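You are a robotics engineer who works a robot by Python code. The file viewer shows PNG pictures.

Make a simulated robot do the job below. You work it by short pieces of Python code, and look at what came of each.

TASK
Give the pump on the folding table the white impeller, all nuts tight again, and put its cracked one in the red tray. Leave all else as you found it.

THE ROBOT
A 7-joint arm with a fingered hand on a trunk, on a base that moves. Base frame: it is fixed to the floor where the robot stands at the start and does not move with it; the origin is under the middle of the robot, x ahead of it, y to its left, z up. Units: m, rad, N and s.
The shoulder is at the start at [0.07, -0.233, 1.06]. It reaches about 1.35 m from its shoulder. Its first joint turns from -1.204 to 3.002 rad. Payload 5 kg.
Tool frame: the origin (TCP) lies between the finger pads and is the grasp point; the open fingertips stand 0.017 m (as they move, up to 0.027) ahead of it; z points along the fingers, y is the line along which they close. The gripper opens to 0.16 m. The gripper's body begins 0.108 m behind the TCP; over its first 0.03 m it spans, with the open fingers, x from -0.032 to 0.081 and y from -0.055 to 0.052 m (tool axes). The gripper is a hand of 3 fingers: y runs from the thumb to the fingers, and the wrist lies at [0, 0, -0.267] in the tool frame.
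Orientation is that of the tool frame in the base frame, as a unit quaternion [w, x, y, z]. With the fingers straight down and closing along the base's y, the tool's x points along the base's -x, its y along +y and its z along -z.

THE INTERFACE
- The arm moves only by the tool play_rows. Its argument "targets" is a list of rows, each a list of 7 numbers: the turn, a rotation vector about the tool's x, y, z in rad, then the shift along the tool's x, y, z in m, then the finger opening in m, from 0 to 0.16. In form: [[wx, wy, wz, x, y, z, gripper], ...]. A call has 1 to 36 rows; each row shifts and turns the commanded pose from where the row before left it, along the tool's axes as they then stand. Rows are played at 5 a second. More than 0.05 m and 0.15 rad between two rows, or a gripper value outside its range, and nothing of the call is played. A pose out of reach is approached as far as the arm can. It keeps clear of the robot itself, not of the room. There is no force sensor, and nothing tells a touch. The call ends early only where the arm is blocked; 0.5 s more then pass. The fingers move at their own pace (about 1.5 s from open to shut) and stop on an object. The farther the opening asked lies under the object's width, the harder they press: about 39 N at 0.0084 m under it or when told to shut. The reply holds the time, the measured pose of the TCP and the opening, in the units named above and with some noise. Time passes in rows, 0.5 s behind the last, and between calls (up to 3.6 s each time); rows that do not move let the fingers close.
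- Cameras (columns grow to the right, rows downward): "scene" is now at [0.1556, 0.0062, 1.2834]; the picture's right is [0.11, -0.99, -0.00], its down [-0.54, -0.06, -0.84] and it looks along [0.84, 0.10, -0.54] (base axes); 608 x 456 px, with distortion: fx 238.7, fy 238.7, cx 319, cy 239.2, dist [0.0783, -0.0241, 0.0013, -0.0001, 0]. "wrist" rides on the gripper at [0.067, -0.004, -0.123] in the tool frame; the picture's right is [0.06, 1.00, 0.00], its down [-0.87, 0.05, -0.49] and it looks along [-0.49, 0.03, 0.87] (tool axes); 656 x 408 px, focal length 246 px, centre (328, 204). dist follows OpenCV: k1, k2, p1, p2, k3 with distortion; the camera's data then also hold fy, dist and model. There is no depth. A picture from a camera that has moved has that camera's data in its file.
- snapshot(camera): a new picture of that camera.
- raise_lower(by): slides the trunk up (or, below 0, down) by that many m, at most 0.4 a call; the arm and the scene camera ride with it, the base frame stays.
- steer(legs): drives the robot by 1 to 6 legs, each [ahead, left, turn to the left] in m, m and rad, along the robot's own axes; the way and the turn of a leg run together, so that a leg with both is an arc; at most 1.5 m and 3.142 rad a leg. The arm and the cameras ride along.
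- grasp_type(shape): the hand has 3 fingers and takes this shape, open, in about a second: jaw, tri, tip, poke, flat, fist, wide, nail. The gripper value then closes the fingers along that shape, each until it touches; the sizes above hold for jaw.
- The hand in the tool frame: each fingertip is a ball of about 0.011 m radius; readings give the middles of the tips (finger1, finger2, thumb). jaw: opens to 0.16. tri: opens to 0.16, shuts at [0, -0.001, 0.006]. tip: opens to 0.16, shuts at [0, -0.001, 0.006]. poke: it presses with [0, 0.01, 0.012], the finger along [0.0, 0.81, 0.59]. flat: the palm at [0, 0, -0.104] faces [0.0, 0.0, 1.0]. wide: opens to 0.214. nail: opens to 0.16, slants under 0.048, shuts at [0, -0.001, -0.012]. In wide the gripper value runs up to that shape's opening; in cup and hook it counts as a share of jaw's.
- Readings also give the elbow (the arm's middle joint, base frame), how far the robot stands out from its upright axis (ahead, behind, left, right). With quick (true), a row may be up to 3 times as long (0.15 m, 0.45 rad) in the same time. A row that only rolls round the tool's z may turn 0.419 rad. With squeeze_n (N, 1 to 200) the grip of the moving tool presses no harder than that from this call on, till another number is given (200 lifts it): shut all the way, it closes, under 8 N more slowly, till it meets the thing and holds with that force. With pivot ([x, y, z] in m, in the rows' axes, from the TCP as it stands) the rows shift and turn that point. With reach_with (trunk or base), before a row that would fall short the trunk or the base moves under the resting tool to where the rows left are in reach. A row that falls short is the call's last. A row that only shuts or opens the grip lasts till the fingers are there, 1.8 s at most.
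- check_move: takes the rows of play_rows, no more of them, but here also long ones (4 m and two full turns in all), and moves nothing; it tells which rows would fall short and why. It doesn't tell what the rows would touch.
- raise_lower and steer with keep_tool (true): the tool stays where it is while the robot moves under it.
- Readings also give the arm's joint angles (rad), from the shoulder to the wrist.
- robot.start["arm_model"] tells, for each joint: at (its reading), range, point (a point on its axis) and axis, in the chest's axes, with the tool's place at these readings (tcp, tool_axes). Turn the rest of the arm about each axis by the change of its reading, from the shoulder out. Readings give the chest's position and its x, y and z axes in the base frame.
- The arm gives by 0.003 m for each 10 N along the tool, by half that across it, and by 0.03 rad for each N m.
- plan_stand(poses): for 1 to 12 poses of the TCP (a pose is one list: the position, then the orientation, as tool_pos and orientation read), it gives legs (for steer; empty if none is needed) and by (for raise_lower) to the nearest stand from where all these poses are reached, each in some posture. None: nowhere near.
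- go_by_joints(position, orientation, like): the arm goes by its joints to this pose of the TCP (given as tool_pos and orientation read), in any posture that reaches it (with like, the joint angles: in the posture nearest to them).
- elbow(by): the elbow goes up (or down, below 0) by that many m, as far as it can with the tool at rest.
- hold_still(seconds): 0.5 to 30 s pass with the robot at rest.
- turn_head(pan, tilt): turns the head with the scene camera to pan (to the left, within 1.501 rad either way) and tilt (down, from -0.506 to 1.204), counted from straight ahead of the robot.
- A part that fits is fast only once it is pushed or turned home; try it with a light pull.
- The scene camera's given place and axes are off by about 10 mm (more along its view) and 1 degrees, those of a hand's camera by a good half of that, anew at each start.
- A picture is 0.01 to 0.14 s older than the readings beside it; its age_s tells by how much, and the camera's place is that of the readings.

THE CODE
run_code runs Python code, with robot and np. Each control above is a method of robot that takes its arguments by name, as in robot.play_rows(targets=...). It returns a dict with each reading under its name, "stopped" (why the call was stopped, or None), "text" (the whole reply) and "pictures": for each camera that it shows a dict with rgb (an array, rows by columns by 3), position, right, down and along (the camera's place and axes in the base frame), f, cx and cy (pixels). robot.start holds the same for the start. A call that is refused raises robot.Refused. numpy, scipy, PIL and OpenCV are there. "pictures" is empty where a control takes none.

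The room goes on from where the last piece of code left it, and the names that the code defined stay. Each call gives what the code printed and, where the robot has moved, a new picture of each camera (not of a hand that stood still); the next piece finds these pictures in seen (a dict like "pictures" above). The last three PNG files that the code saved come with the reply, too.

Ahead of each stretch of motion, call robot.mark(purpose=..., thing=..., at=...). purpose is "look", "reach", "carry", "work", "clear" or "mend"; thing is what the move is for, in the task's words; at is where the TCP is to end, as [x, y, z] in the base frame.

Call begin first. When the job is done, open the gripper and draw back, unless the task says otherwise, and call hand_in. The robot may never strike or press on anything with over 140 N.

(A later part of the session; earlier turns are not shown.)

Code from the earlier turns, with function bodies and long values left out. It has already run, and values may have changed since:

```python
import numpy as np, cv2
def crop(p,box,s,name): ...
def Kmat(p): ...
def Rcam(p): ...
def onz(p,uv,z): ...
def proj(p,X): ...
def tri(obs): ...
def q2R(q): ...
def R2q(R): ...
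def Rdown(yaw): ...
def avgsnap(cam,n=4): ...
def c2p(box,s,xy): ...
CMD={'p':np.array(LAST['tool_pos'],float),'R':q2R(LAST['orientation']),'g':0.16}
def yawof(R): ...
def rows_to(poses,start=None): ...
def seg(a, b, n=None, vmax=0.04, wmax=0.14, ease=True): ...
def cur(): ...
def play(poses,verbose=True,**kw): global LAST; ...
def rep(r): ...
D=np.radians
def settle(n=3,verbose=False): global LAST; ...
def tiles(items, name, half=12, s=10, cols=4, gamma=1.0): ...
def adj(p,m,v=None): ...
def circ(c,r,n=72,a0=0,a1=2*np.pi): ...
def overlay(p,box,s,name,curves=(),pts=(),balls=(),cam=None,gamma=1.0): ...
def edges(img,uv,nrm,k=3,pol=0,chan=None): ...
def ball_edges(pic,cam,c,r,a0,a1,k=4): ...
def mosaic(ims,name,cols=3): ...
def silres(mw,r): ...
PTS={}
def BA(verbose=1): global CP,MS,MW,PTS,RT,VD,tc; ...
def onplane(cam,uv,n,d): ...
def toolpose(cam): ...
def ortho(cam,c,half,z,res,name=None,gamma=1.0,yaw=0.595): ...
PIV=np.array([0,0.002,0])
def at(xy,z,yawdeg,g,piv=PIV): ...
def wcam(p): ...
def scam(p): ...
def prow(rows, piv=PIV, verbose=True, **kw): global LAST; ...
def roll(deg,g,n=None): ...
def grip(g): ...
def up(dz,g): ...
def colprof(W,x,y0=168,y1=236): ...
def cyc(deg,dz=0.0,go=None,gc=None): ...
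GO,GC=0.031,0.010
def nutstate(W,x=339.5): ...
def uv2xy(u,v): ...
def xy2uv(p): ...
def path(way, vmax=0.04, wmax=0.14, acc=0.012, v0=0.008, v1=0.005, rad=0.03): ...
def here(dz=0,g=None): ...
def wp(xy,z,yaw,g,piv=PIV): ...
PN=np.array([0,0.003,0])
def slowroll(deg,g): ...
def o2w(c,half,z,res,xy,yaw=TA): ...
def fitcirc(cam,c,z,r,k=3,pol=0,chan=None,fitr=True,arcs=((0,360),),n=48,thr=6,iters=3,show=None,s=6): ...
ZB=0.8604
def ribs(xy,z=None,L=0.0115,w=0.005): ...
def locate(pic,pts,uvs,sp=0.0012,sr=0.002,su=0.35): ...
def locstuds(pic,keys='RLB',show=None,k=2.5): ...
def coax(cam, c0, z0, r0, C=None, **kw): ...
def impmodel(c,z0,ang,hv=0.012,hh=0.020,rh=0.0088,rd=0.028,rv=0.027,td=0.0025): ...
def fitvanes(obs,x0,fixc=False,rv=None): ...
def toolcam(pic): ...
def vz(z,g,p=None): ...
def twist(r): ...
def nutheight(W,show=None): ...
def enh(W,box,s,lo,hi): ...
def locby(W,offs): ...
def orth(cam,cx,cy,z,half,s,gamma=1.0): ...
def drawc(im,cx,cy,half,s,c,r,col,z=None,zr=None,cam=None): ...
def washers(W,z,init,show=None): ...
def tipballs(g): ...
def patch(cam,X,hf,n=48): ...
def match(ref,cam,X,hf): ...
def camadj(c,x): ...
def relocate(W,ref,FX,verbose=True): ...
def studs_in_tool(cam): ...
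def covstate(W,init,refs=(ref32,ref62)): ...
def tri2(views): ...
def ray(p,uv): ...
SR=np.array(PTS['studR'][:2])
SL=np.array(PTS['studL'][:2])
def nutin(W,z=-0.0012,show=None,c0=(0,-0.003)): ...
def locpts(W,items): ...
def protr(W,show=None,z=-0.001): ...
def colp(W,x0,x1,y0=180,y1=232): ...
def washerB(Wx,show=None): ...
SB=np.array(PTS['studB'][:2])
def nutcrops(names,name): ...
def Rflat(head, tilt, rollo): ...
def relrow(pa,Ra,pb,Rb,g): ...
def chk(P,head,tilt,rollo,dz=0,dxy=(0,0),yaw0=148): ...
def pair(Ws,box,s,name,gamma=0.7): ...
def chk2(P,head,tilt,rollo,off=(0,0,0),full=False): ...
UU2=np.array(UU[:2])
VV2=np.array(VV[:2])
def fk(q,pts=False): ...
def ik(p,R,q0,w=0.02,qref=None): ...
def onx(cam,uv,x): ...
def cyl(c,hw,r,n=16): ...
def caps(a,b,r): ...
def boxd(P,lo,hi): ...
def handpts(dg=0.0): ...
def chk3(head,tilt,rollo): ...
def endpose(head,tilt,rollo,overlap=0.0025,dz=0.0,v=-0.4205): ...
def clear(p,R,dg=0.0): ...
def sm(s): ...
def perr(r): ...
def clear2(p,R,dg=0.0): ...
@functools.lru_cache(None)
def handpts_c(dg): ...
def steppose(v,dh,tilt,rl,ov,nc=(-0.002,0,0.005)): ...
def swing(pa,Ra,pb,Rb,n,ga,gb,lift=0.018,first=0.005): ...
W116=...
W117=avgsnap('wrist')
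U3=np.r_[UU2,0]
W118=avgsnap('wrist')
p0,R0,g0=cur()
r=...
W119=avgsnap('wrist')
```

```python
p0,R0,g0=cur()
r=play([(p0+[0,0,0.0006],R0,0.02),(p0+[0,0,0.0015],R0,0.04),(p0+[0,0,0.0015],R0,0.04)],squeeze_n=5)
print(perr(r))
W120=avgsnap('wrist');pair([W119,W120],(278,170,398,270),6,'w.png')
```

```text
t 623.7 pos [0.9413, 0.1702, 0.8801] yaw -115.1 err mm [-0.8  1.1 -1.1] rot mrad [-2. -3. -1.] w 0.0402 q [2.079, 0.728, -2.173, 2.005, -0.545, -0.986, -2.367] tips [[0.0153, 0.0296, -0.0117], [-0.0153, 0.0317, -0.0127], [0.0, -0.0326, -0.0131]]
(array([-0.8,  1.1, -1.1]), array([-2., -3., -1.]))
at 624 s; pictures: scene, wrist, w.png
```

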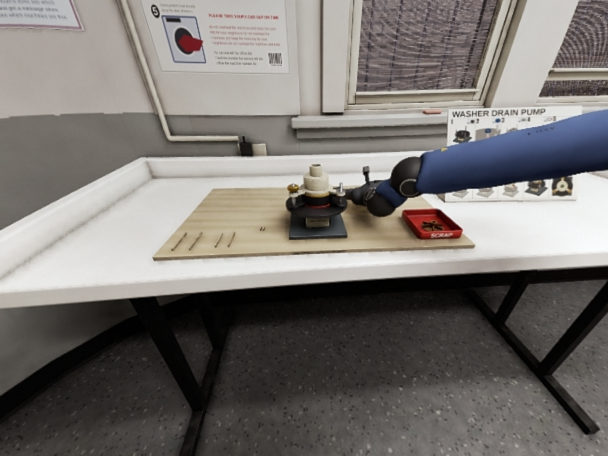

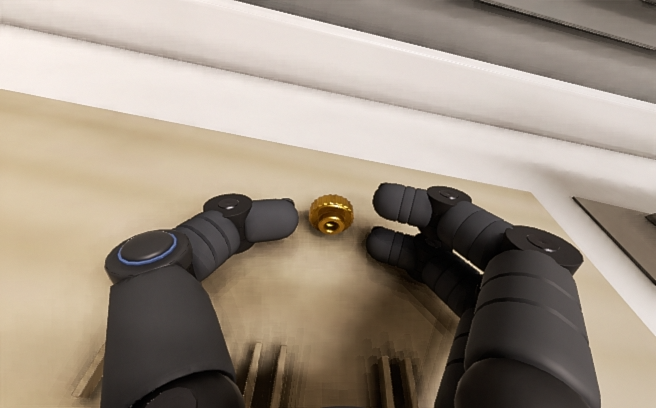

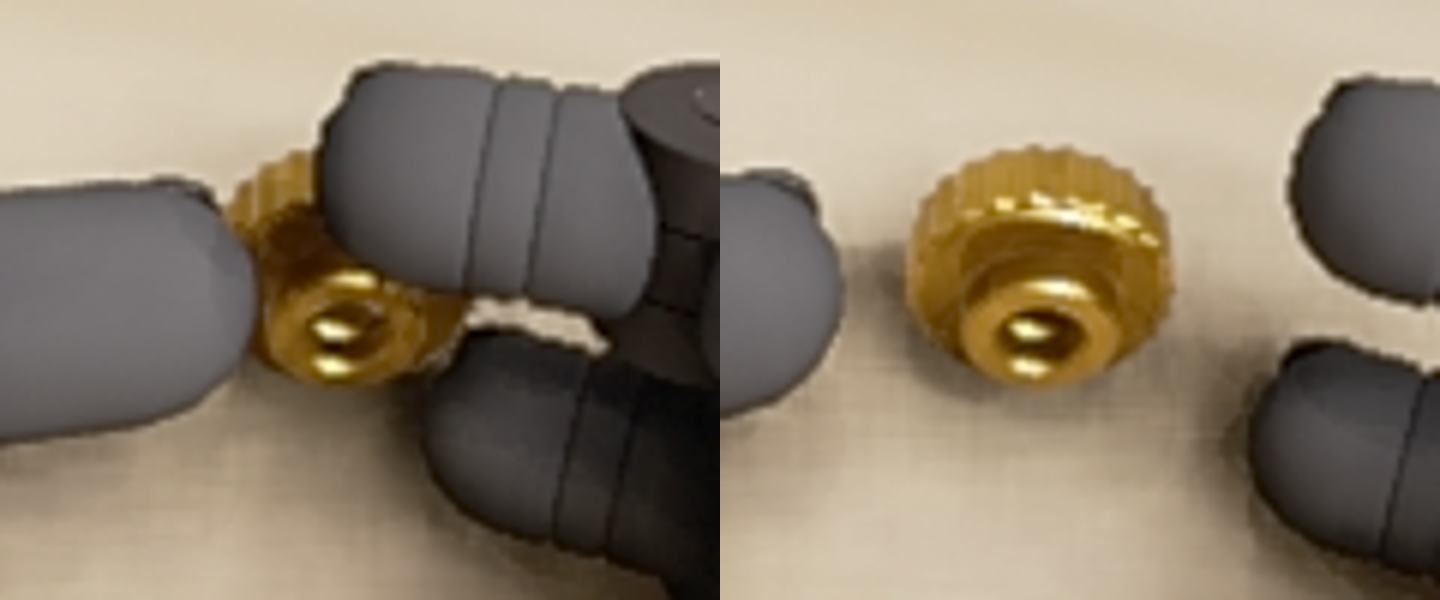

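```python
c=wcam(W120)
for dz in (0,0.0015):
    B=onz(c,(331.2,225.6),ZB+0.014+dz);print(dz,B,xy2uv(B))
B=onz(c,(331.2,225.6),ZB+0.014+0.0005);ub,vb=xy2uv(B)
def vcirc(u,v,z,r): 
    t=np.linspace(0,6.283,60);return np.array([np.r_[uv2xy(u,v+r*np.cos(a))[:2],z+r*np.sin(a)] for a in t])
overlay(c,(300,180,365,250),12,'a.png',[vcirc(ub,vb,B[2],0.0082),vcirc(ub+0.0055,vb,B[2],0.014),vcirc(ub+0.014,vb,B[2],0.014)])
UF=ub+0.014
p0,R0,g0=cur()
Rv=Rdown(D(124));print(Rv)
# thumb nail about 0.025 from the TCP at opening 0.04; start with it 9 mm behind the flat face
ph=np.r_[uv2xy(UF+0.009-0.025,vb)[:2],ZB+0.046]
n=18;poses=[(p0+[0,0,0.005],R0,0.04),(p0+[0,0,0.015],R0,0.04)]
pa=p0+[0,0,0.015]
for i in range(1,n+1):
    s=i/n;e=0.5*sm(s)+0.5*s
    tl=76*(1-sm(min(1,s/0.9))*0.5-0.5*min(1,s/0.9)); w=sm(max(0,(s-0.15)/0.85))
    R=Rflat(34,tl,-8+98*(0.7*w+0.3*max(0,(s-0.15)/0.85)))
    p=pa+(ph-pa)*sm(s); p[2]=pa[2]+(ph[2]-pa[2])*s+0.035*np.sin(np.pi*s**0.7)
    poses.append((p,R,0.04))
print(np.abs(poses[-1][1]-Rv).max())
cl=[clear2(p,R,0.012) for p,R,g in poses]
print({k:min(c[k] for c in cl[1:]) for k in cl[0]})
def nutgap(p,R,dg=0.012):
    X=np.vstack(list(handpts_c(dg).values()));Y=p+X@R.T
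    du=Y[:,:2]@UU2-(UF-0.007);rr=np.hypot(Y[:,:2]@VV2-vb,Y[:,2]-B[2])
    return round(1000*np.hypot(np.maximum(0,np.abs(du)-0.007),np.maximum(0,rr-0.014)).min(),1)
print([nutgap(p,R) for p,R,g in poses])
rows=rows_to(poses);print(max(np.linalg.norm(r[:3]) for r in rows))
print(robot.check_move(targets=rows)['text'])
```

```text
0 [0.9321 0.1641 0.8744] [ 0.8639 -0.3866]
0.0015 [0.9308 0.1635 0.8759] [ 0.8625 -0.3863]
[[ 0.5592 -0.829   0.    ]
 [-0.829  -0.5592  0.    ]
 [ 0.      0.     -1.    ]]
5.551115123125783e-16
{'board': (16.0, 'tjoint'), 'pump': (35.6, 'wrist'), 'plate': (43.4, 'palm'), 'tray': (39.5, 'palm'), 'rests': (15.7, 'tknuckle')}
[np.float64(7.0), np.float64(9.4), np.float64(16.0), np.float64(21.7), np.float64(26.3), np.float64(28.9), np.float64(30.2), np.float64(31.1), np.float64(31.9), np.float64(33.2), np.float64(34.9), np.float64(36.8), np.float64(37.3), np.float64(37.0), np.float64(36.6), np.float64(35.8), np.float64(34.6), np.float64(31.3), np.float64(27.5), np.float64(24.1)]
0.17988978878702075
every row is in reach
fingertips at the last pose, as now bent (base frame): [[0.913, 0.135, 0.918], [0.895, 0.159, 0.918], [0.956, 0.181, 0.92]]
at 624 s; pictures: scene, wrist, a.png
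```

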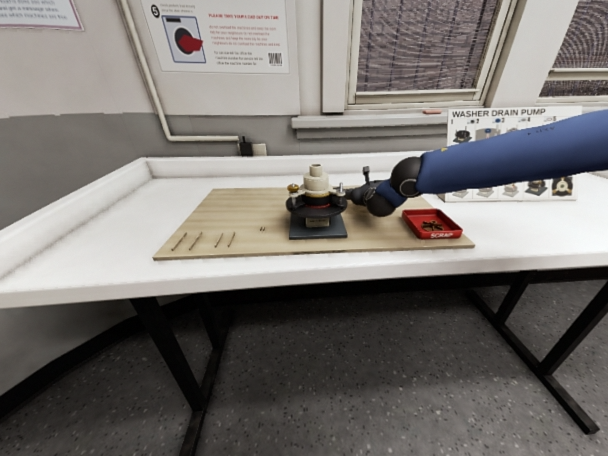

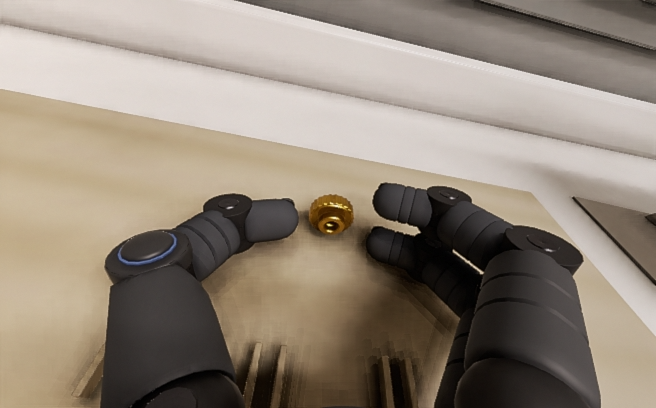

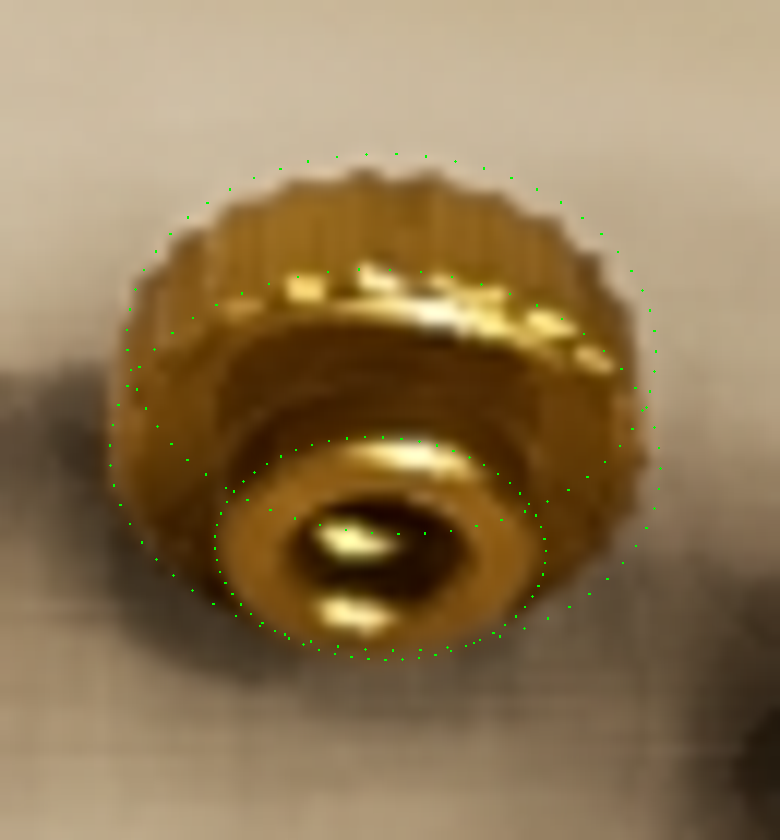

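```python
n=23;poses=[(p0+[0,0,0.005],R0,0.04),(p0+[0,0,0.015],R0,0.04)]
for i in range(1,n+1):
    s=i/n
    tl=76*(1-sm(min(1,s/0.9))*0.5-0.5*min(1,s/0.9)); w=sm(max(0,(s-0.15)/0.85))
    R=Rflat(34,tl,-8+98*(0.7*w+0.3*max(0,(s-0.15)/0.85)))
    p=pa+(ph-pa)*sm(s); p[2]=pa[2]+(ph[2]-pa[2])*s+0.03*np.sin(np.pi*s**0.7)
    poses.append((p,R,0.04))
poses+=[(np.r_[ph[:2],ZB+z],Rv,0.04) for z in (0.04,0.034,0.029,0.026)]
print([float(nutgap(p,R)) for p,R,g in poses])
rows=rows_to(poses);print(max(np.linalg.norm(r[:3]) for r in rows))
ck=robot.check_move(targets=rows)['text'];print(ck)
if ck.startswith('every'):
    robot.mark(purpose='mend',thing='fallen brass cover nut',at=[float(x) for x in poses[-1][0]])
    r=play(poses,squeeze_n=5);print(perr(r))
    W121=avgsnap('wrist');c=wcam(W121)
    overlay(c,(268,150,408,260),8,'a.png',[vcirc(ub,vb,B[2],0.0082),vcirc(ub+0.0055,vb,B[2],0.014),vcirc(ub+0.014,vb,B[2],0.014)])
```

```text
[7.0, 9.4, 13.8, 17.5, 21.0, 23.6, 25.1, 25.9, 26.4, 26.9, 27.7, 28.8, 30.3, 32.0, 33.7, 33.8, 34.0, 34.1, 34.1, 33.8, 33.3, 31.6, 28.6, 26.3, 24.1, 19.0, 14.4, 11.2, 9.6]
0.14102286160110913
every row is in reach
fingertips at the last pose, as now bent (base frame): [[0.912, 0.135, 0.898], [0.895, 0.159, 0.898], [0.955, 0.182, 0.899]]
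t 630.0 pos [0.9276, 0.1655, 0.8854] yaw 123.9 err mm [-2.4  2.7 -1. ] rot mrad [-1. -2. -1.] w 0.0401 q [2.183, 0.246, -2.328, 1.1, -1.347, 0.778, -0.852] tips [[0.0153, 0.0296, -0.0117], [-0.0152, 0.0301, -0.0121], [0.0, -0.0326, -0.0131]]
(array([-2.4,  2.7, -1. ]), array([-1., -2., -1.]))
at 630 s; pictures: scene, wrist, a.png
```

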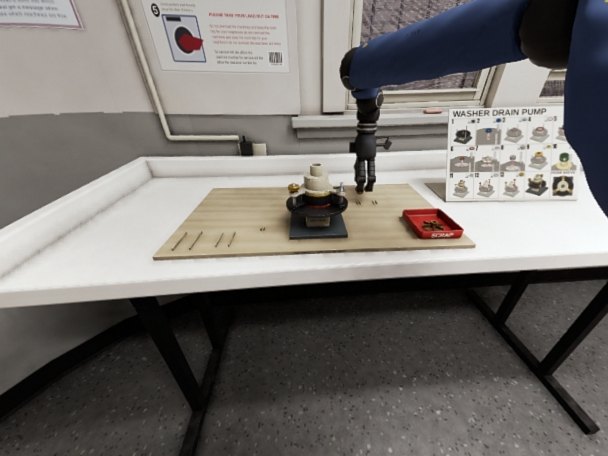

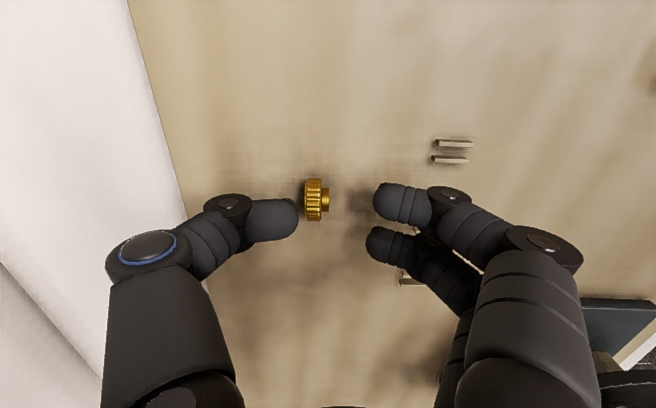

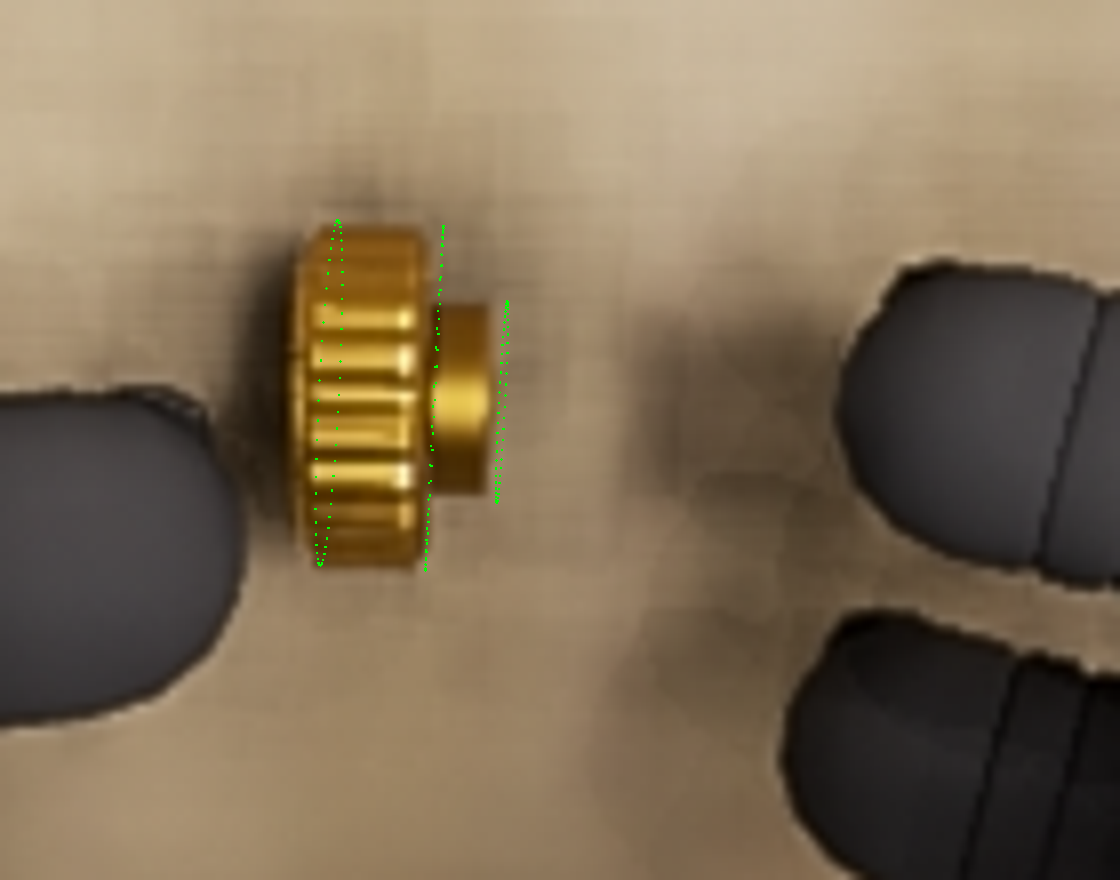

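```python
tp,Rt=toolpose(c);print(tp,xy2uv(tp),vb,tp-CMD['p'])
p0,R0,g0=cur();dv=vb-xy2uv(tp)[1];V3=np.r_[VV2,0]
r=play([(p0-U3*d+V3*dv*min(1,d/0.005),R0,0.04) for d in (0.002,0.005,0.008,0.011,0.014,0.017,0.0185)],squeeze_n=5);print(perr(r))
W122=avgsnap('wrist');crop(W122,(268,140,408,250),8,'w.png')
```

```text
[0.9293 0.1639 0.8851] [ 0.8615 -0.3851] -0.3864939104994122 [-0.0007  0.0012 -0.0013]
t 631.8 pos [0.9148, 0.1522, 0.8863] yaw 123.9 err mm [-0.7  0.9 -0.1] rot mrad [-1. -2. -1.] w 0.0402 q [2.203, 0.284, -2.299, 1.18, -1.342, 0.742, -0.808] tips [[0.0153, 0.0296, -0.0117], [-0.0152, 0.0301, -0.0121], [0.0, -0.0326, -0.0131]]
(array([-0.7,  0.9, -0.1]), array([-1., -2., -1.]))
at 632 s; pictures: scene, wrist, w.png
```

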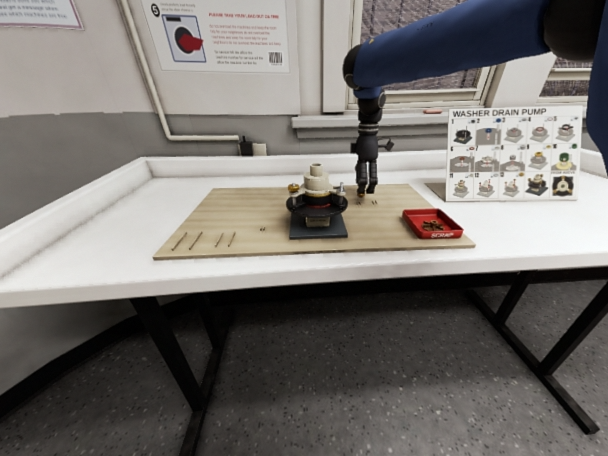

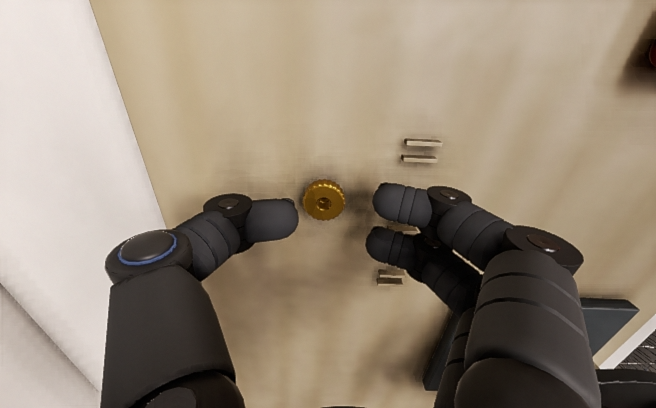

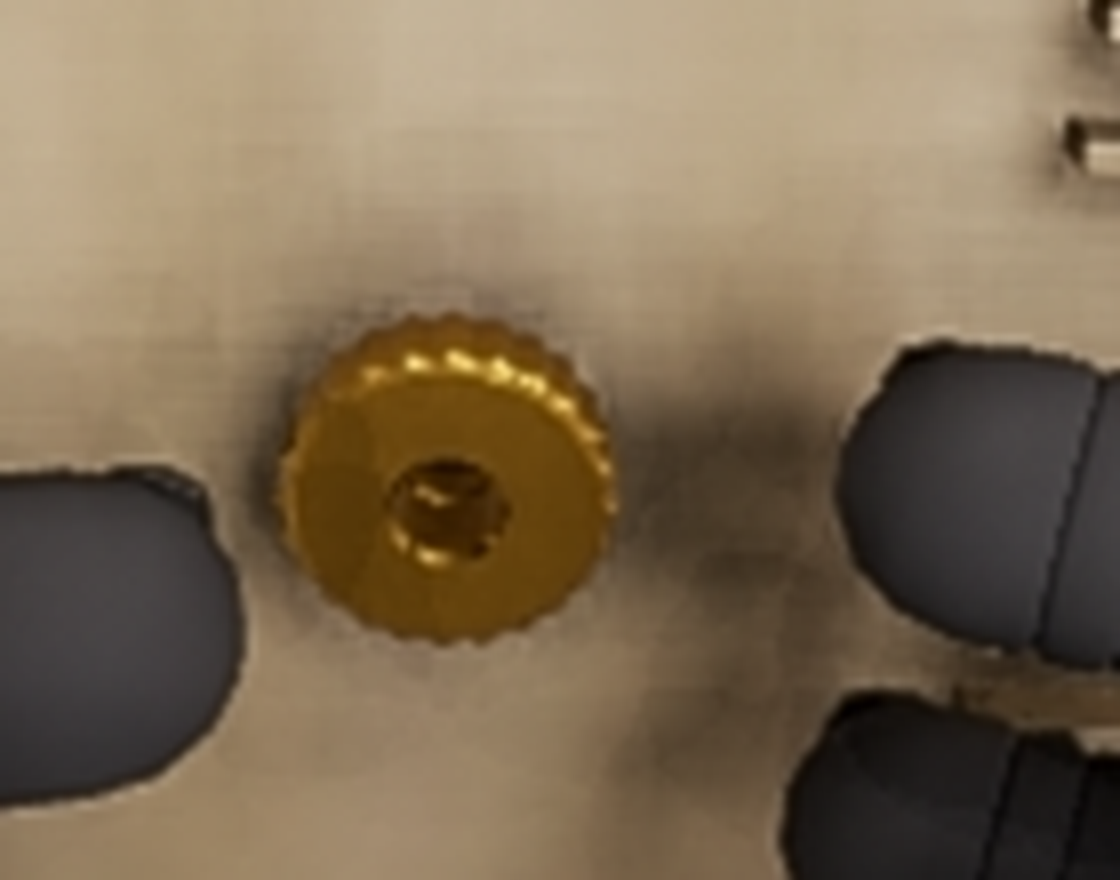

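```python
c=wcam(W121)
for uv in [(268+288/8,150+400/8),(268+425/8,150+400/8),(268+490/8,150+400/8)]: print(xy2uv(onz(c,uv,ZB+0.014+(0.011 if uv[0]<325 else 0.007))))
c=wcam(W122);sh=[];ZN=ZB+0.0155
g=onz(c,(268+448/8,140+510/8),ZN)
fb=fitcirc(c,g,ZN,0.0046,k=2.5,show=sh);fo=fitcirc(c,g,ZN-0.001,0.0137,k=2,arcs=((70,290+0),),show=sh);print(fb,fo)
tp,Rt=toolpose(c);err=tp-CMD['p'];print(tp,err,Rt.T@(np.r_[fb[0],ZN]-tp))
mosaic(sh,'a.png')
```

```text
[ 0.8796 -0.3911]
[ 0.8693 -0.3917]
[ 0.8643 -0.3898]
(array([0.9179, 0.1571]), np.float64(0.0044289912382482), 48, 0.0002598217761238522) (array([0.9183, 0.1576]), np.float64(0.013630429474167179), 29, 0.00018184719319487216)
[0.9135 0.1533 0.8848] [-0.002   0.0021 -0.0016] [-0.0006 -0.0058  0.0089]
at 632 s; pictures: a.png
```

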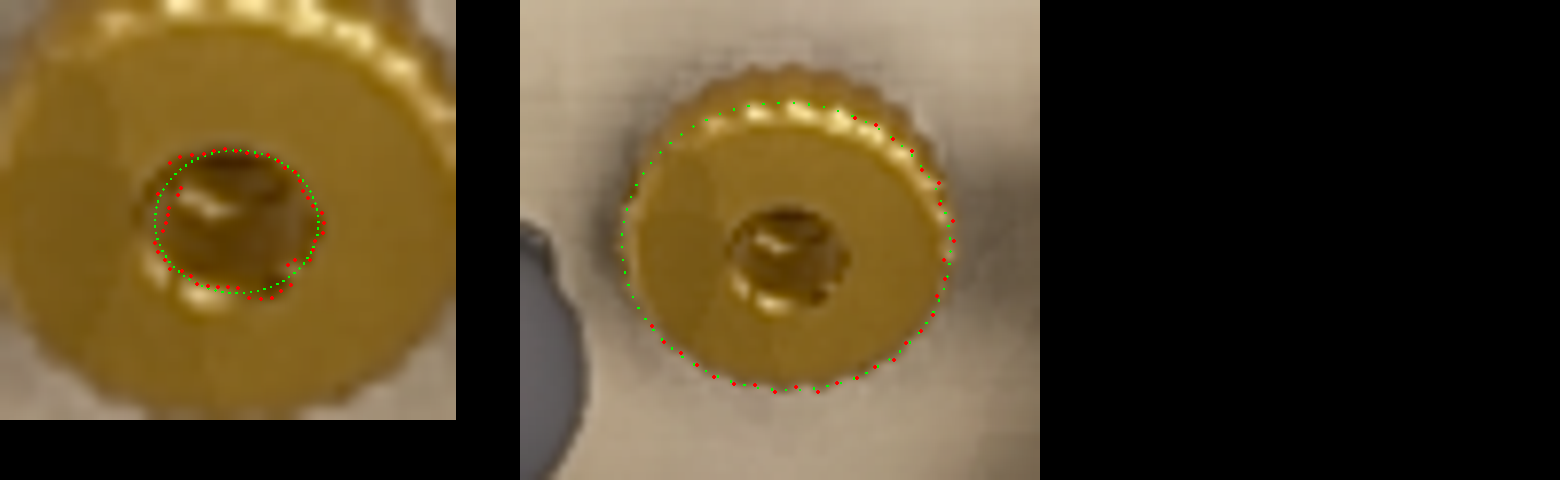

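```python
NUT=np.array([0.9182,0.1575]);ZN=ZB+0.0153
sh_=np.r_[NUT,ZN]-Rv@np.array([0,-0.0012,-0.0037])-tp;print(sh_)
p0,R0,g0=cur();pb=p0+sh_
robot.mark(purpose='reach',thing='brass cover nut',at=[float(x) for x in pb])
poses=[(np.r_[p0[:2]+sh_[:2]*a,p0[2]+sh_[2]*b],Rv,g) for a,b,g in ((0.5,0.1,0.04),(0.9,0.4,0.038),(1,0.8,0.036),(1,1,0.034))]
r=play(poses,squeeze_n=8);print(perr(r))
W123=avgsnap('wrist');c=wcam(W123);sh=[];tp,Rt=toolpose(c)
fo=fitcirc(c,NUT,ZN-0.001,0.0137,k=2.5,arcs=((70,290+0),),show=sh);print(fo,tp,Rt.T@(np.r_[fo[0],ZN]-tp))
crop(W123,(268,150,408,260),8,'w.png')
```

```text
[ 0.0037  0.0035 -0.0128]
t 633.0 pos [0.917, 0.1554, 0.8715] yaw 123.9 err mm [-2.2  0.6 -2.1] rot mrad [-1. -2. -1.] w 0.0354 q [2.185, 0.284, -2.297, 1.175, -1.332, 0.731, -0.803] tips [[0.0149, 0.029, -0.0115], [-0.014, 0.0268, -0.0107], [0.0009, -0.0292, -0.0129]]
(array([-2.2,  0.6, -2.1]), array([-1., -2., -1.]))
(array([0.9173, 0.1565]), np.float64(0.013631929238238282), 29, 0.0001477966031627042) [0.9164 0.1547 0.8705] [-0.0009 -0.0017 -0.0052]
at 633 s; pictures: scene, wrist, w.png
```

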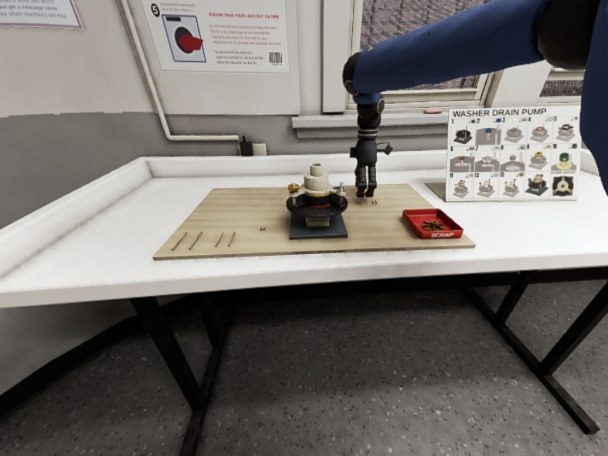

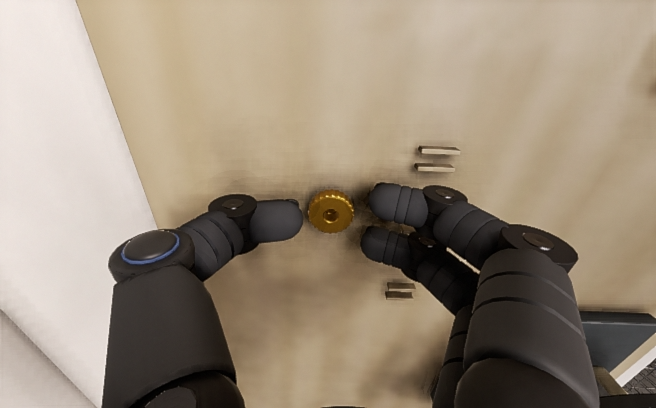

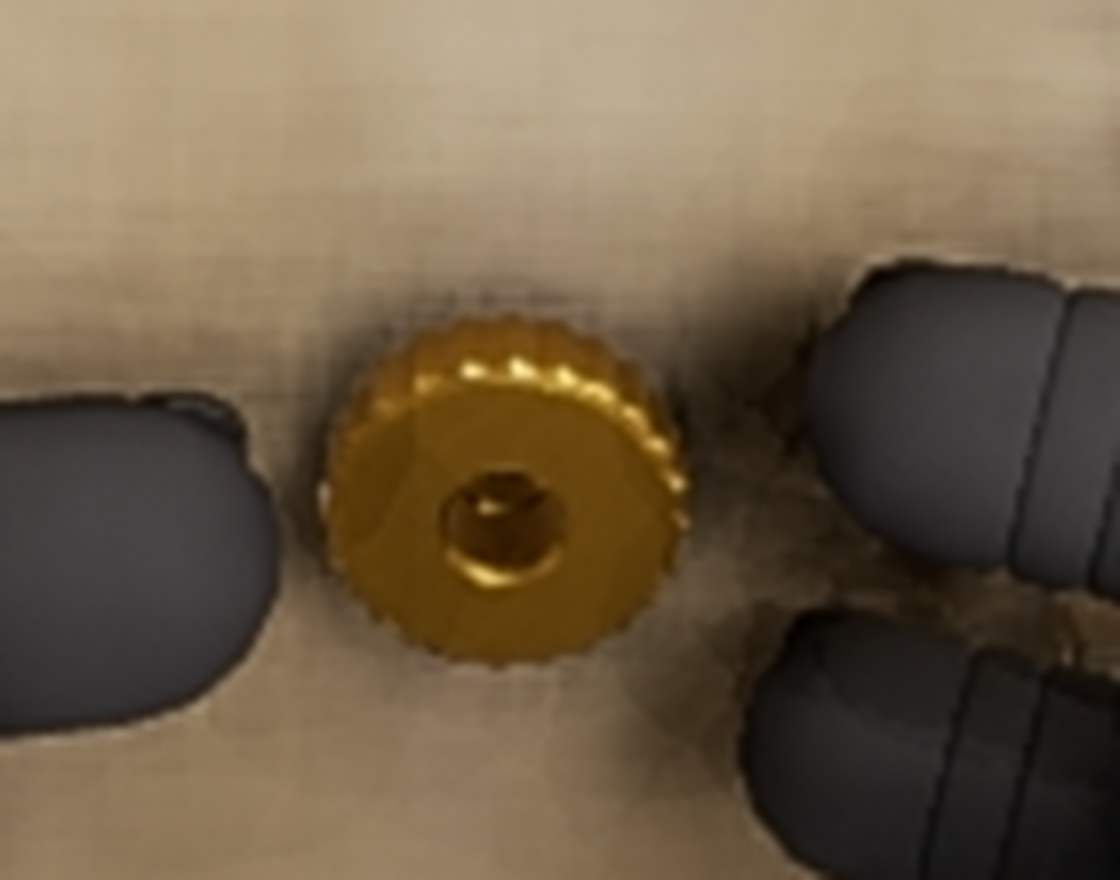

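```python
p0,R0,g0=cur();pb=p0+Rv@np.array([-0.0007,0,-0.0007])
r=play([(pb,Rv,0.028),(pb,Rv,0.0),(pb,Rv,0.0),(pb,Rv,0.0),(pb,Rv,0.0)],squeeze_n=7);print(perr(r))
W124=avgsnap('wrist')
if 0.010<r['gripper_width']<0.022:
    robot.mark(purpose='carry',thing='brass cover nut',at=[0.6604,0.1091,0.994])
    r=play([(pb+[0,0,z],Rv,0.0) for z in (0.003,0.008,0.014)],squeeze_n=7)
W125=avgsnap('wrist');pair([W124,W125],(288,170,388,250),7,'w.png')
```

```text
t 635.4 pos [0.9179, 0.1556, 0.8728] yaw 123.9 err mm [-0.9  0.2 -1.5] rot mrad [-1. -2. -1.] w 0.015 q [2.185, 0.284, -2.297, 1.173, -1.333, 0.733, -0.805] tips [[0.0154, 0.0163, -0.0121], [-0.015, 0.0168, -0.012], [0.0, -0.022, -0.0137]]
(array([-0.9,  0.2, -1.5]), array([-1., -2., -1.]))
t 636.6 pos [0.9178, 0.1555, 0.8882] yaw 123.9 err mm [-1.   0.1 -0.1] rot mrad [-1. -2. -1.] w 0.0142 q [2.197, 0.274, -2.302, 1.155, -1.351, 0.75, -0.824] tips [[0.0144, 0.0154, -0.0114], [-0.0144, 0.0171, -0.0121], [0.0, -0.022, -0.0137]]
at 637 s; pictures: scene, wrist, w.png
```

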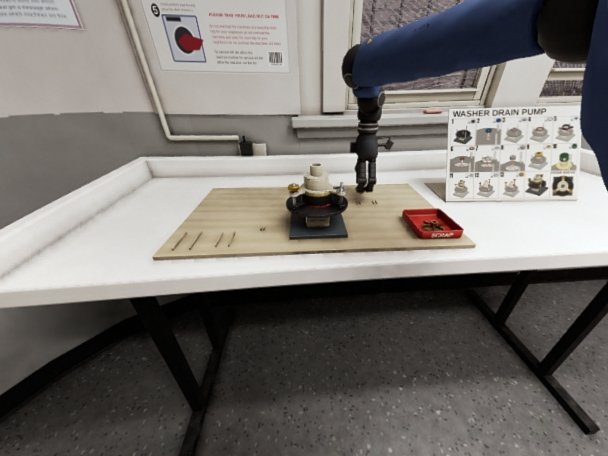

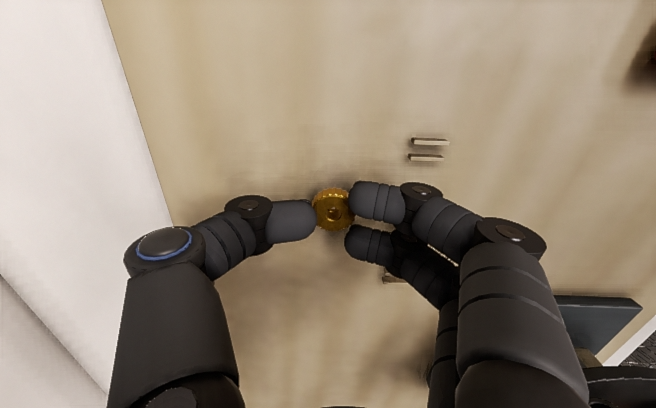

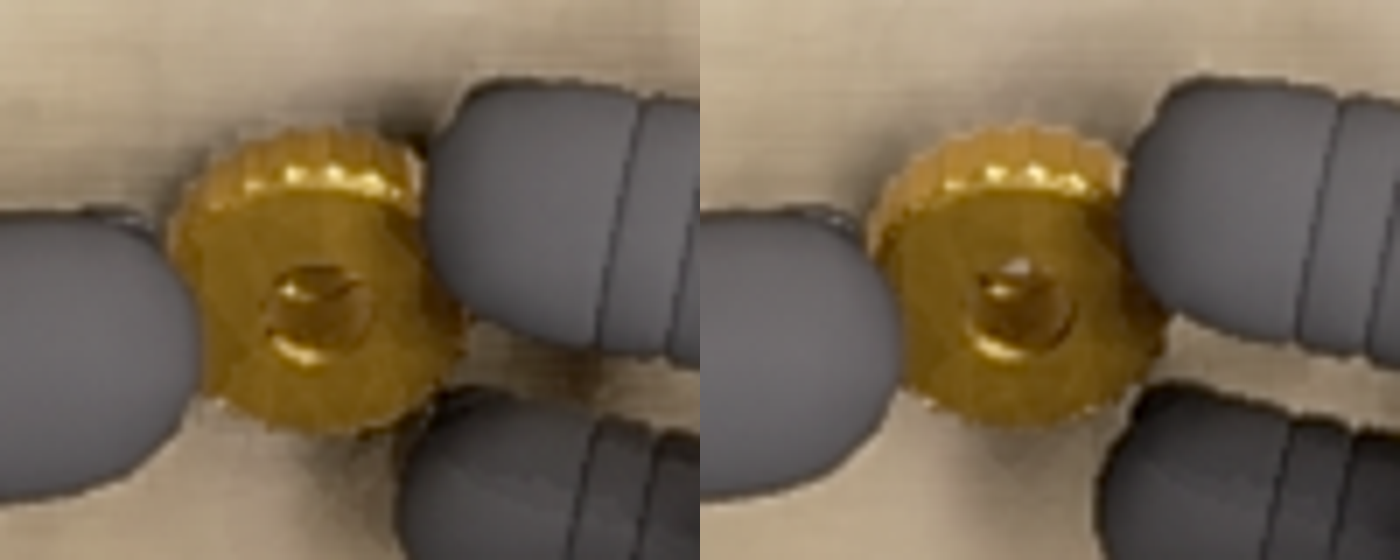

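```python
p0,R0,g0=cur()
pm=np.r_[uv2xy(0.745,-0.385)[:2],0.905]
poses=path([(p0,124,0.0),(p0*0.7+pm*0.3+[0,0,0.007],120,0.0),(pm,112,0.0)],vmax=0.025,acc=0.007)
cl=[clear2(p,R,0.003) for p,R,g in poses];print(len(poses),{k:min(c[k] for c in cl) for k in cl[0]})
r=play(poses,squeeze_n=7)
W126=avgsnap('wrist');pair([W125,W126],(288,170,388,250),7,'w.png')
```

```text
7 {'board': (29.8, 'f2nail'), 'pump': (36.4, 'f2knuckle'), 'plate': (64.2, 'f2joint'), 'tray': (94.4, 'fprox'), 'rests': (30.1, 'f2tip')}
t 638.5 pos [0.8309, 0.0991, 0.9036] yaw 112.2 err mm [-1.9  0.4 -1.4] rot mrad [-1. -4.  3.] w 0.0142 q [2.313, 0.424, -2.225, 1.513, -1.323, 0.668, -0.405] tips [[0.0144, 0.0154, -0.0114], [-0.0144, 0.0171, -0.0121], [0.0, -0.022, -0.0137]]
at 638 s; pictures: scene, wrist, w.png
```

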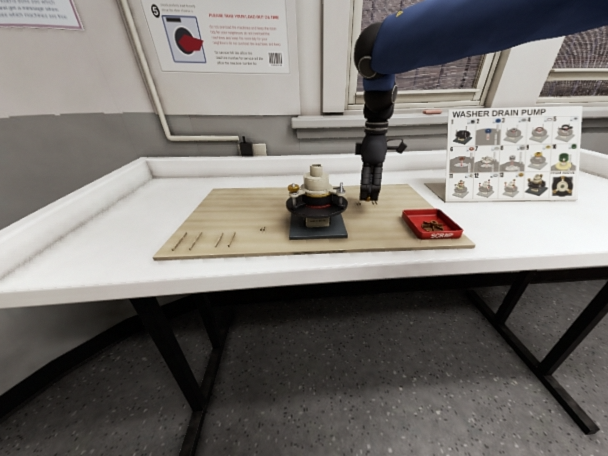

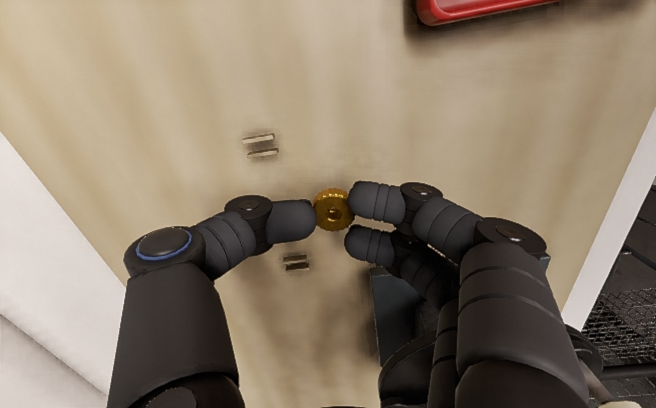

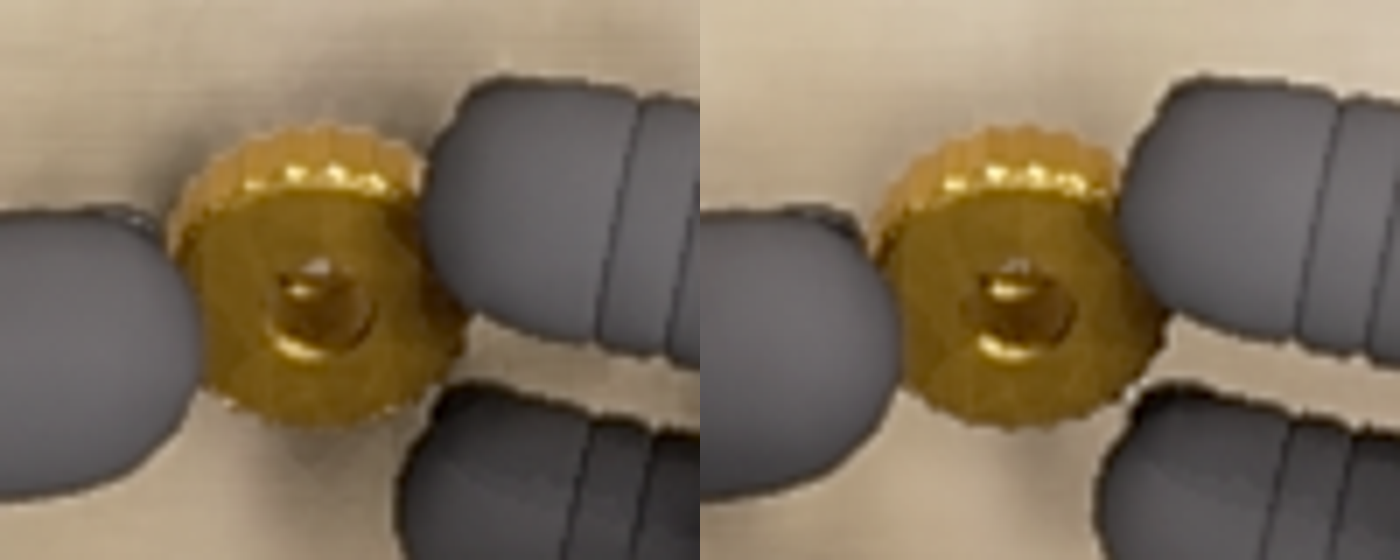

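```python
print(SR,SB,SL,PIV,PN,GO,GC)
p0,R0,g0=cur()
YR=95;R95=Rdown(D(YR))
pa=np.r_[SR[:2]+R95[:2,0]*0.042,1.028]
poses=path([(p0,112,0.0),(np.r_[uv2xy(0.70,-0.39)[:2],0.99],106,0.0),(np.r_[uv2xy(0.62,-0.37)[:2],1.03],99,0.0),(pa,YR,0.0)],vmax=0.025,acc=0.006,rad=0.05)
cl=[clear2(p,R,0.003) for p,R,g in poses];print(len(poses),{k:min(c[k] for c in cl) for k in cl[0]})
print([ (np.round(np.r_[xy2uv(p),p[2]],3).tolist()) for p,R,g in poses])
print(robot.check_move(targets=rows_to(poses+[(np.r_[SR[:2],1.025],R95,0),(np.r_[SR[:2],0.992],R95,0)]))['text'])
```

```text
[0.6604 0.1091] [0.7183 0.219 ] [0.5952 0.2029] [0.    0.002 0.   ] [0.    0.003 0.   ] 0.031 0.01
13 {'board': (50.5, 'f2nail'), 'pump': (28.2, 'f2nail'), 'plate': (68.9, 'f2joint'), 'tray': (100.2, 'f2joint'), 'rests': (50.4, 'ttip')}
[[0.741, -0.385, 0.912], [0.735, -0.386, 0.924], [0.726, -0.387, 0.941], [0.714, -0.388, 0.962], [0.699, -0.387, 0.981], [0.68, -0.385, 0.997], [0.66, -0.38, 1.01], [0.639, -0.373, 1.02], [0.619, -0.361, 1.027], [0.604, -0.344, 1.029], [0.596, -0.33, 1.028], [0.59, -0.321, 1.028], [0.588, -0.317, 1.028]]
every row is in reach
fingertips at the last pose, as now bent (base frame): [[0.644, 0.095, 1.001], [0.64, 0.125, 1.001], [0.68, 0.113, 1.004]]
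at 638 s; pictures: scene, wrist
```

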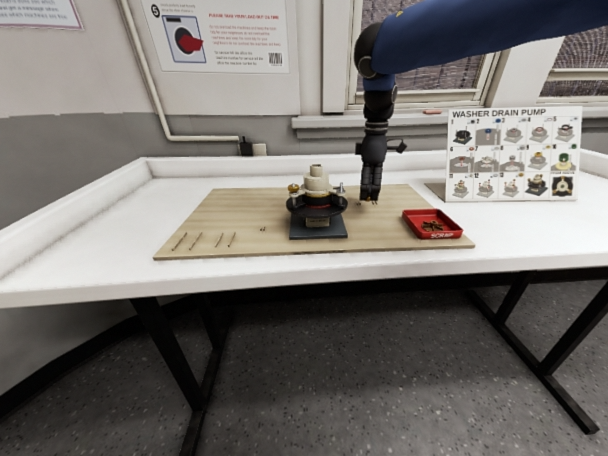

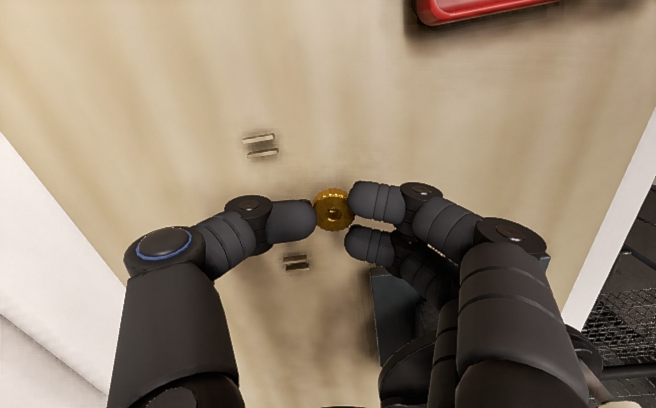

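```python
r=play(poses,squeeze_n=7)
W127=avgsnap('wrist',6);c=wcam(W127)
overlay(c,(258,170,418,330),6,'a.png',[circ(np.r_[SR[:2],0.9996],0.003),circ(np.r_[SR[:2],0.979],0.009)],[np.r_[SL[:2],0.9996],np.r_[SB[:2],0.9996]],gamma=0.7)
pair([W126,W127],(288,170,388,250),7,'w.png');print(toolpose(c)[0]-CMD['p'],PTS)
```

```text
t 641.6 pos [0.6614, 0.0676, 1.027] yaw 94.8 err mm [-2.6  0.3 -1. ] rot mrad [-3. -0. -4.] w 0.0142 q [2.608, 0.417, -2.197, 1.794, -1.279, 0.866, 0.143] tips [[0.0147, 0.0154, -0.011], [-0.0144, 0.0171, -0.0121], [0.0, -0.022, -0.0137]]
[-0.0028  0.0001 -0.0013] {'bBL': array([0.7062, 0.6729, 0.8604]), 'bBR': array([1.1405, 0.0497, 0.8603]), 'bFL': array([0.346 , 0.4222, 0.8603]), 'bFR': array([ 0.7806, -0.2001,  0.8603]), 'imp': array([ 0.7004, -0.0005,  0.8802]), 'pBR': array([0.7642, 0.1608, 0.8746]), 'pFL': array([0.5573, 0.1976, 0.8746]), 'pFR': array([0.6423, 0.0758, 0.8746]), 'rib1a': array([0.884 , 0.0843, 0.8677]), 'rib1b': array([0.8781, 0.0929, 0.8677]), 'studB': array([0.7183, 0.219 , 0.9996]), 'studL': array([0.5952, 0.2029, 0.9996]), 'studR': array([0.6604, 0.1091, 0.9997]), 'top': array([0.6607, 0.1791, 1.0304])}
at 642 s; pictures: scene, wrist, a.png, w.png
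```

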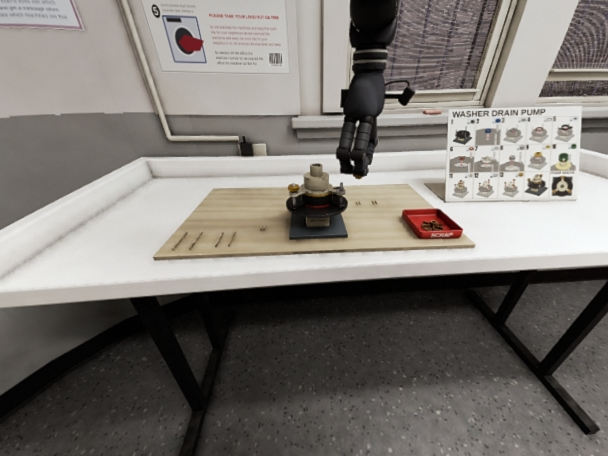

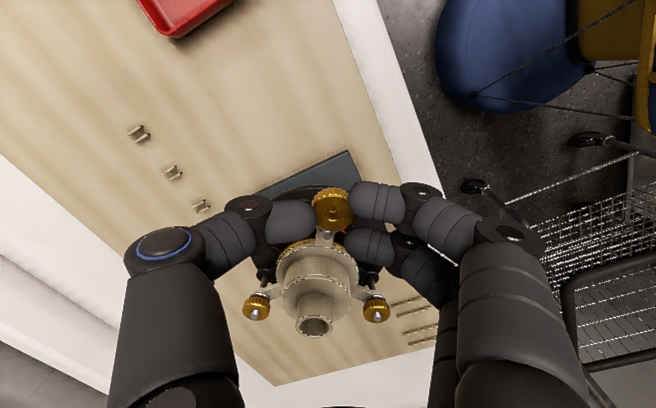

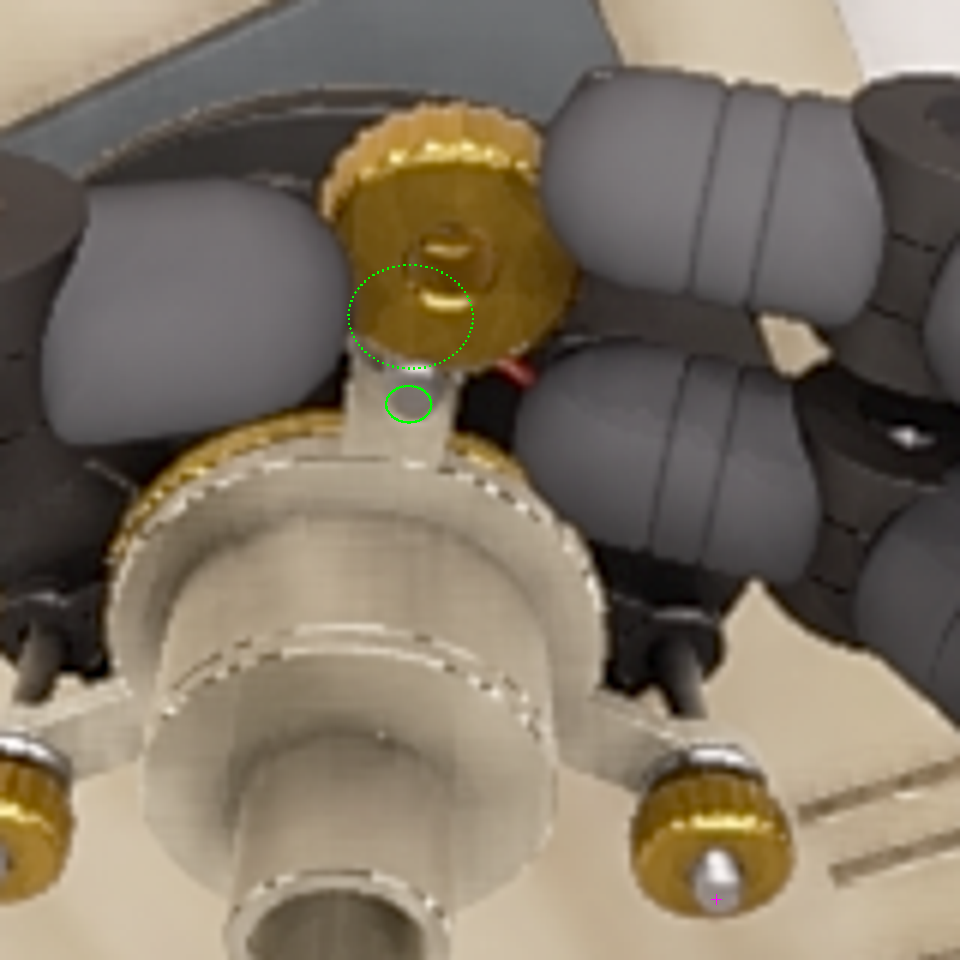

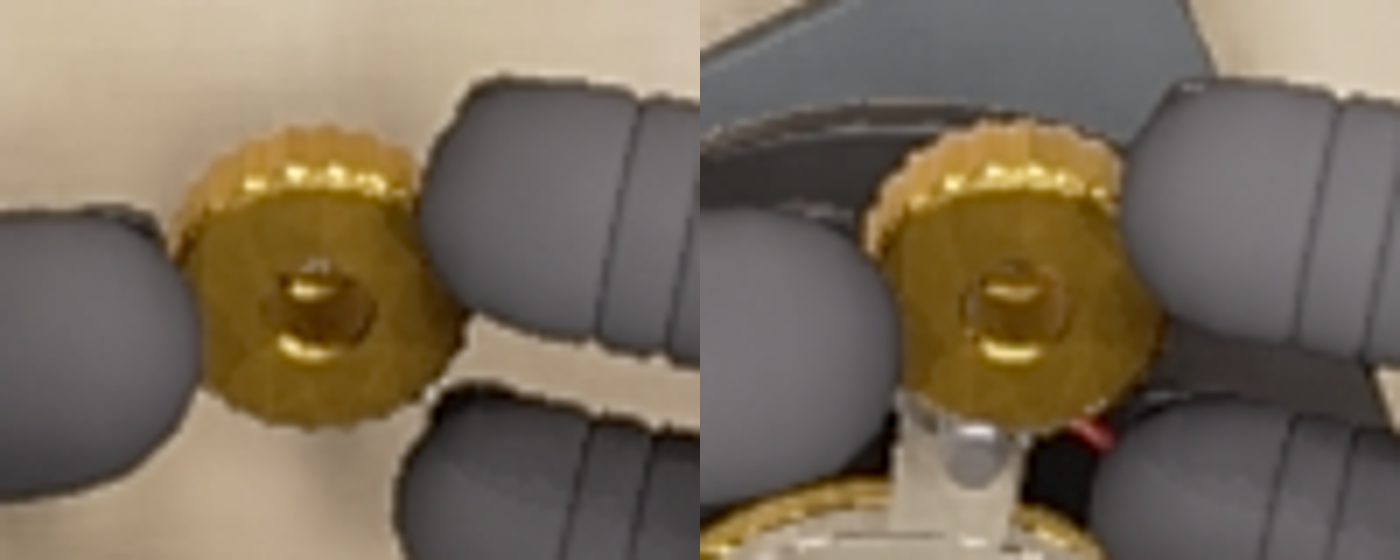

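```python
def prof(W,col):
    a=W['rgb'].astype(float)[180:238,col-2:col+3].mean(1);return a
for k in ('W123','W124','W125','W126','W127'):
    t=toolcam(globals()[k]);sh=[]
    zz={'W123':0.0052,'W124':0.0045}.get(k,0.0033)
    c0=(-0.0005,0.0012)
    a=fitcirc(t,c0,zz-0.001,0.0136,k=2.5,arcs=((135,215),),fitr=False,show=sh)   # far edge
    b=fitcirc(t,c0,zz-0.0095,0.0136,k=2.5,arcs=((-20,60),),fitr=False,show=sh)  # near lower edge
    d=fitcirc(t,c0,zz,0.0050,k=1.5,show=sh)
    print(k,a[0],b[0],d[:2])
    if k in('W124','W127'): mosaic(sh,k+'.png')
c=wcam(W127);sh=[]
print(fitcirc(c,SR,0.9985,0.0036,k=2,arcs=((0,180),),show=sh))
tiles([(W127,proj(c,PTS['stud'+k])[0],k) for k in 'RLB'],'a.png',half=12,s=14)
```

```text
W123 [-0.0011  0.0019] [-0.0015  0.0014] (array([-0.0005,  0.0018]), np.float64(0.004447202587440584))
W124 [-0.0007  0.0004] [-0.001 -0.   ] (array([-0.0007,  0.0002]), np.float64(0.0049842499901939655))
W125 [-0.0005  0.0005] [-0.0016  0.0006] (array([-0.0016,  0.0002]), np.float64(0.004577286089415272))
W126 [-0.0008  0.0004] [-0.0015  0.0001] (array([-0.0007,  0.0002]), np.float64(0.004174503568591369))
W127 [-0.0005 -0.0005] [-0.001   0.0004] (array([-0.0005,  0.0004]), np.float64(0.004360601781020625))
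(array([0.6597, 0.1091]), np.float64(0.0031575857276397927), 24, 9.333109431644711e-05)
at 642 s; pictures: W124.png, W127.png, a.png
```

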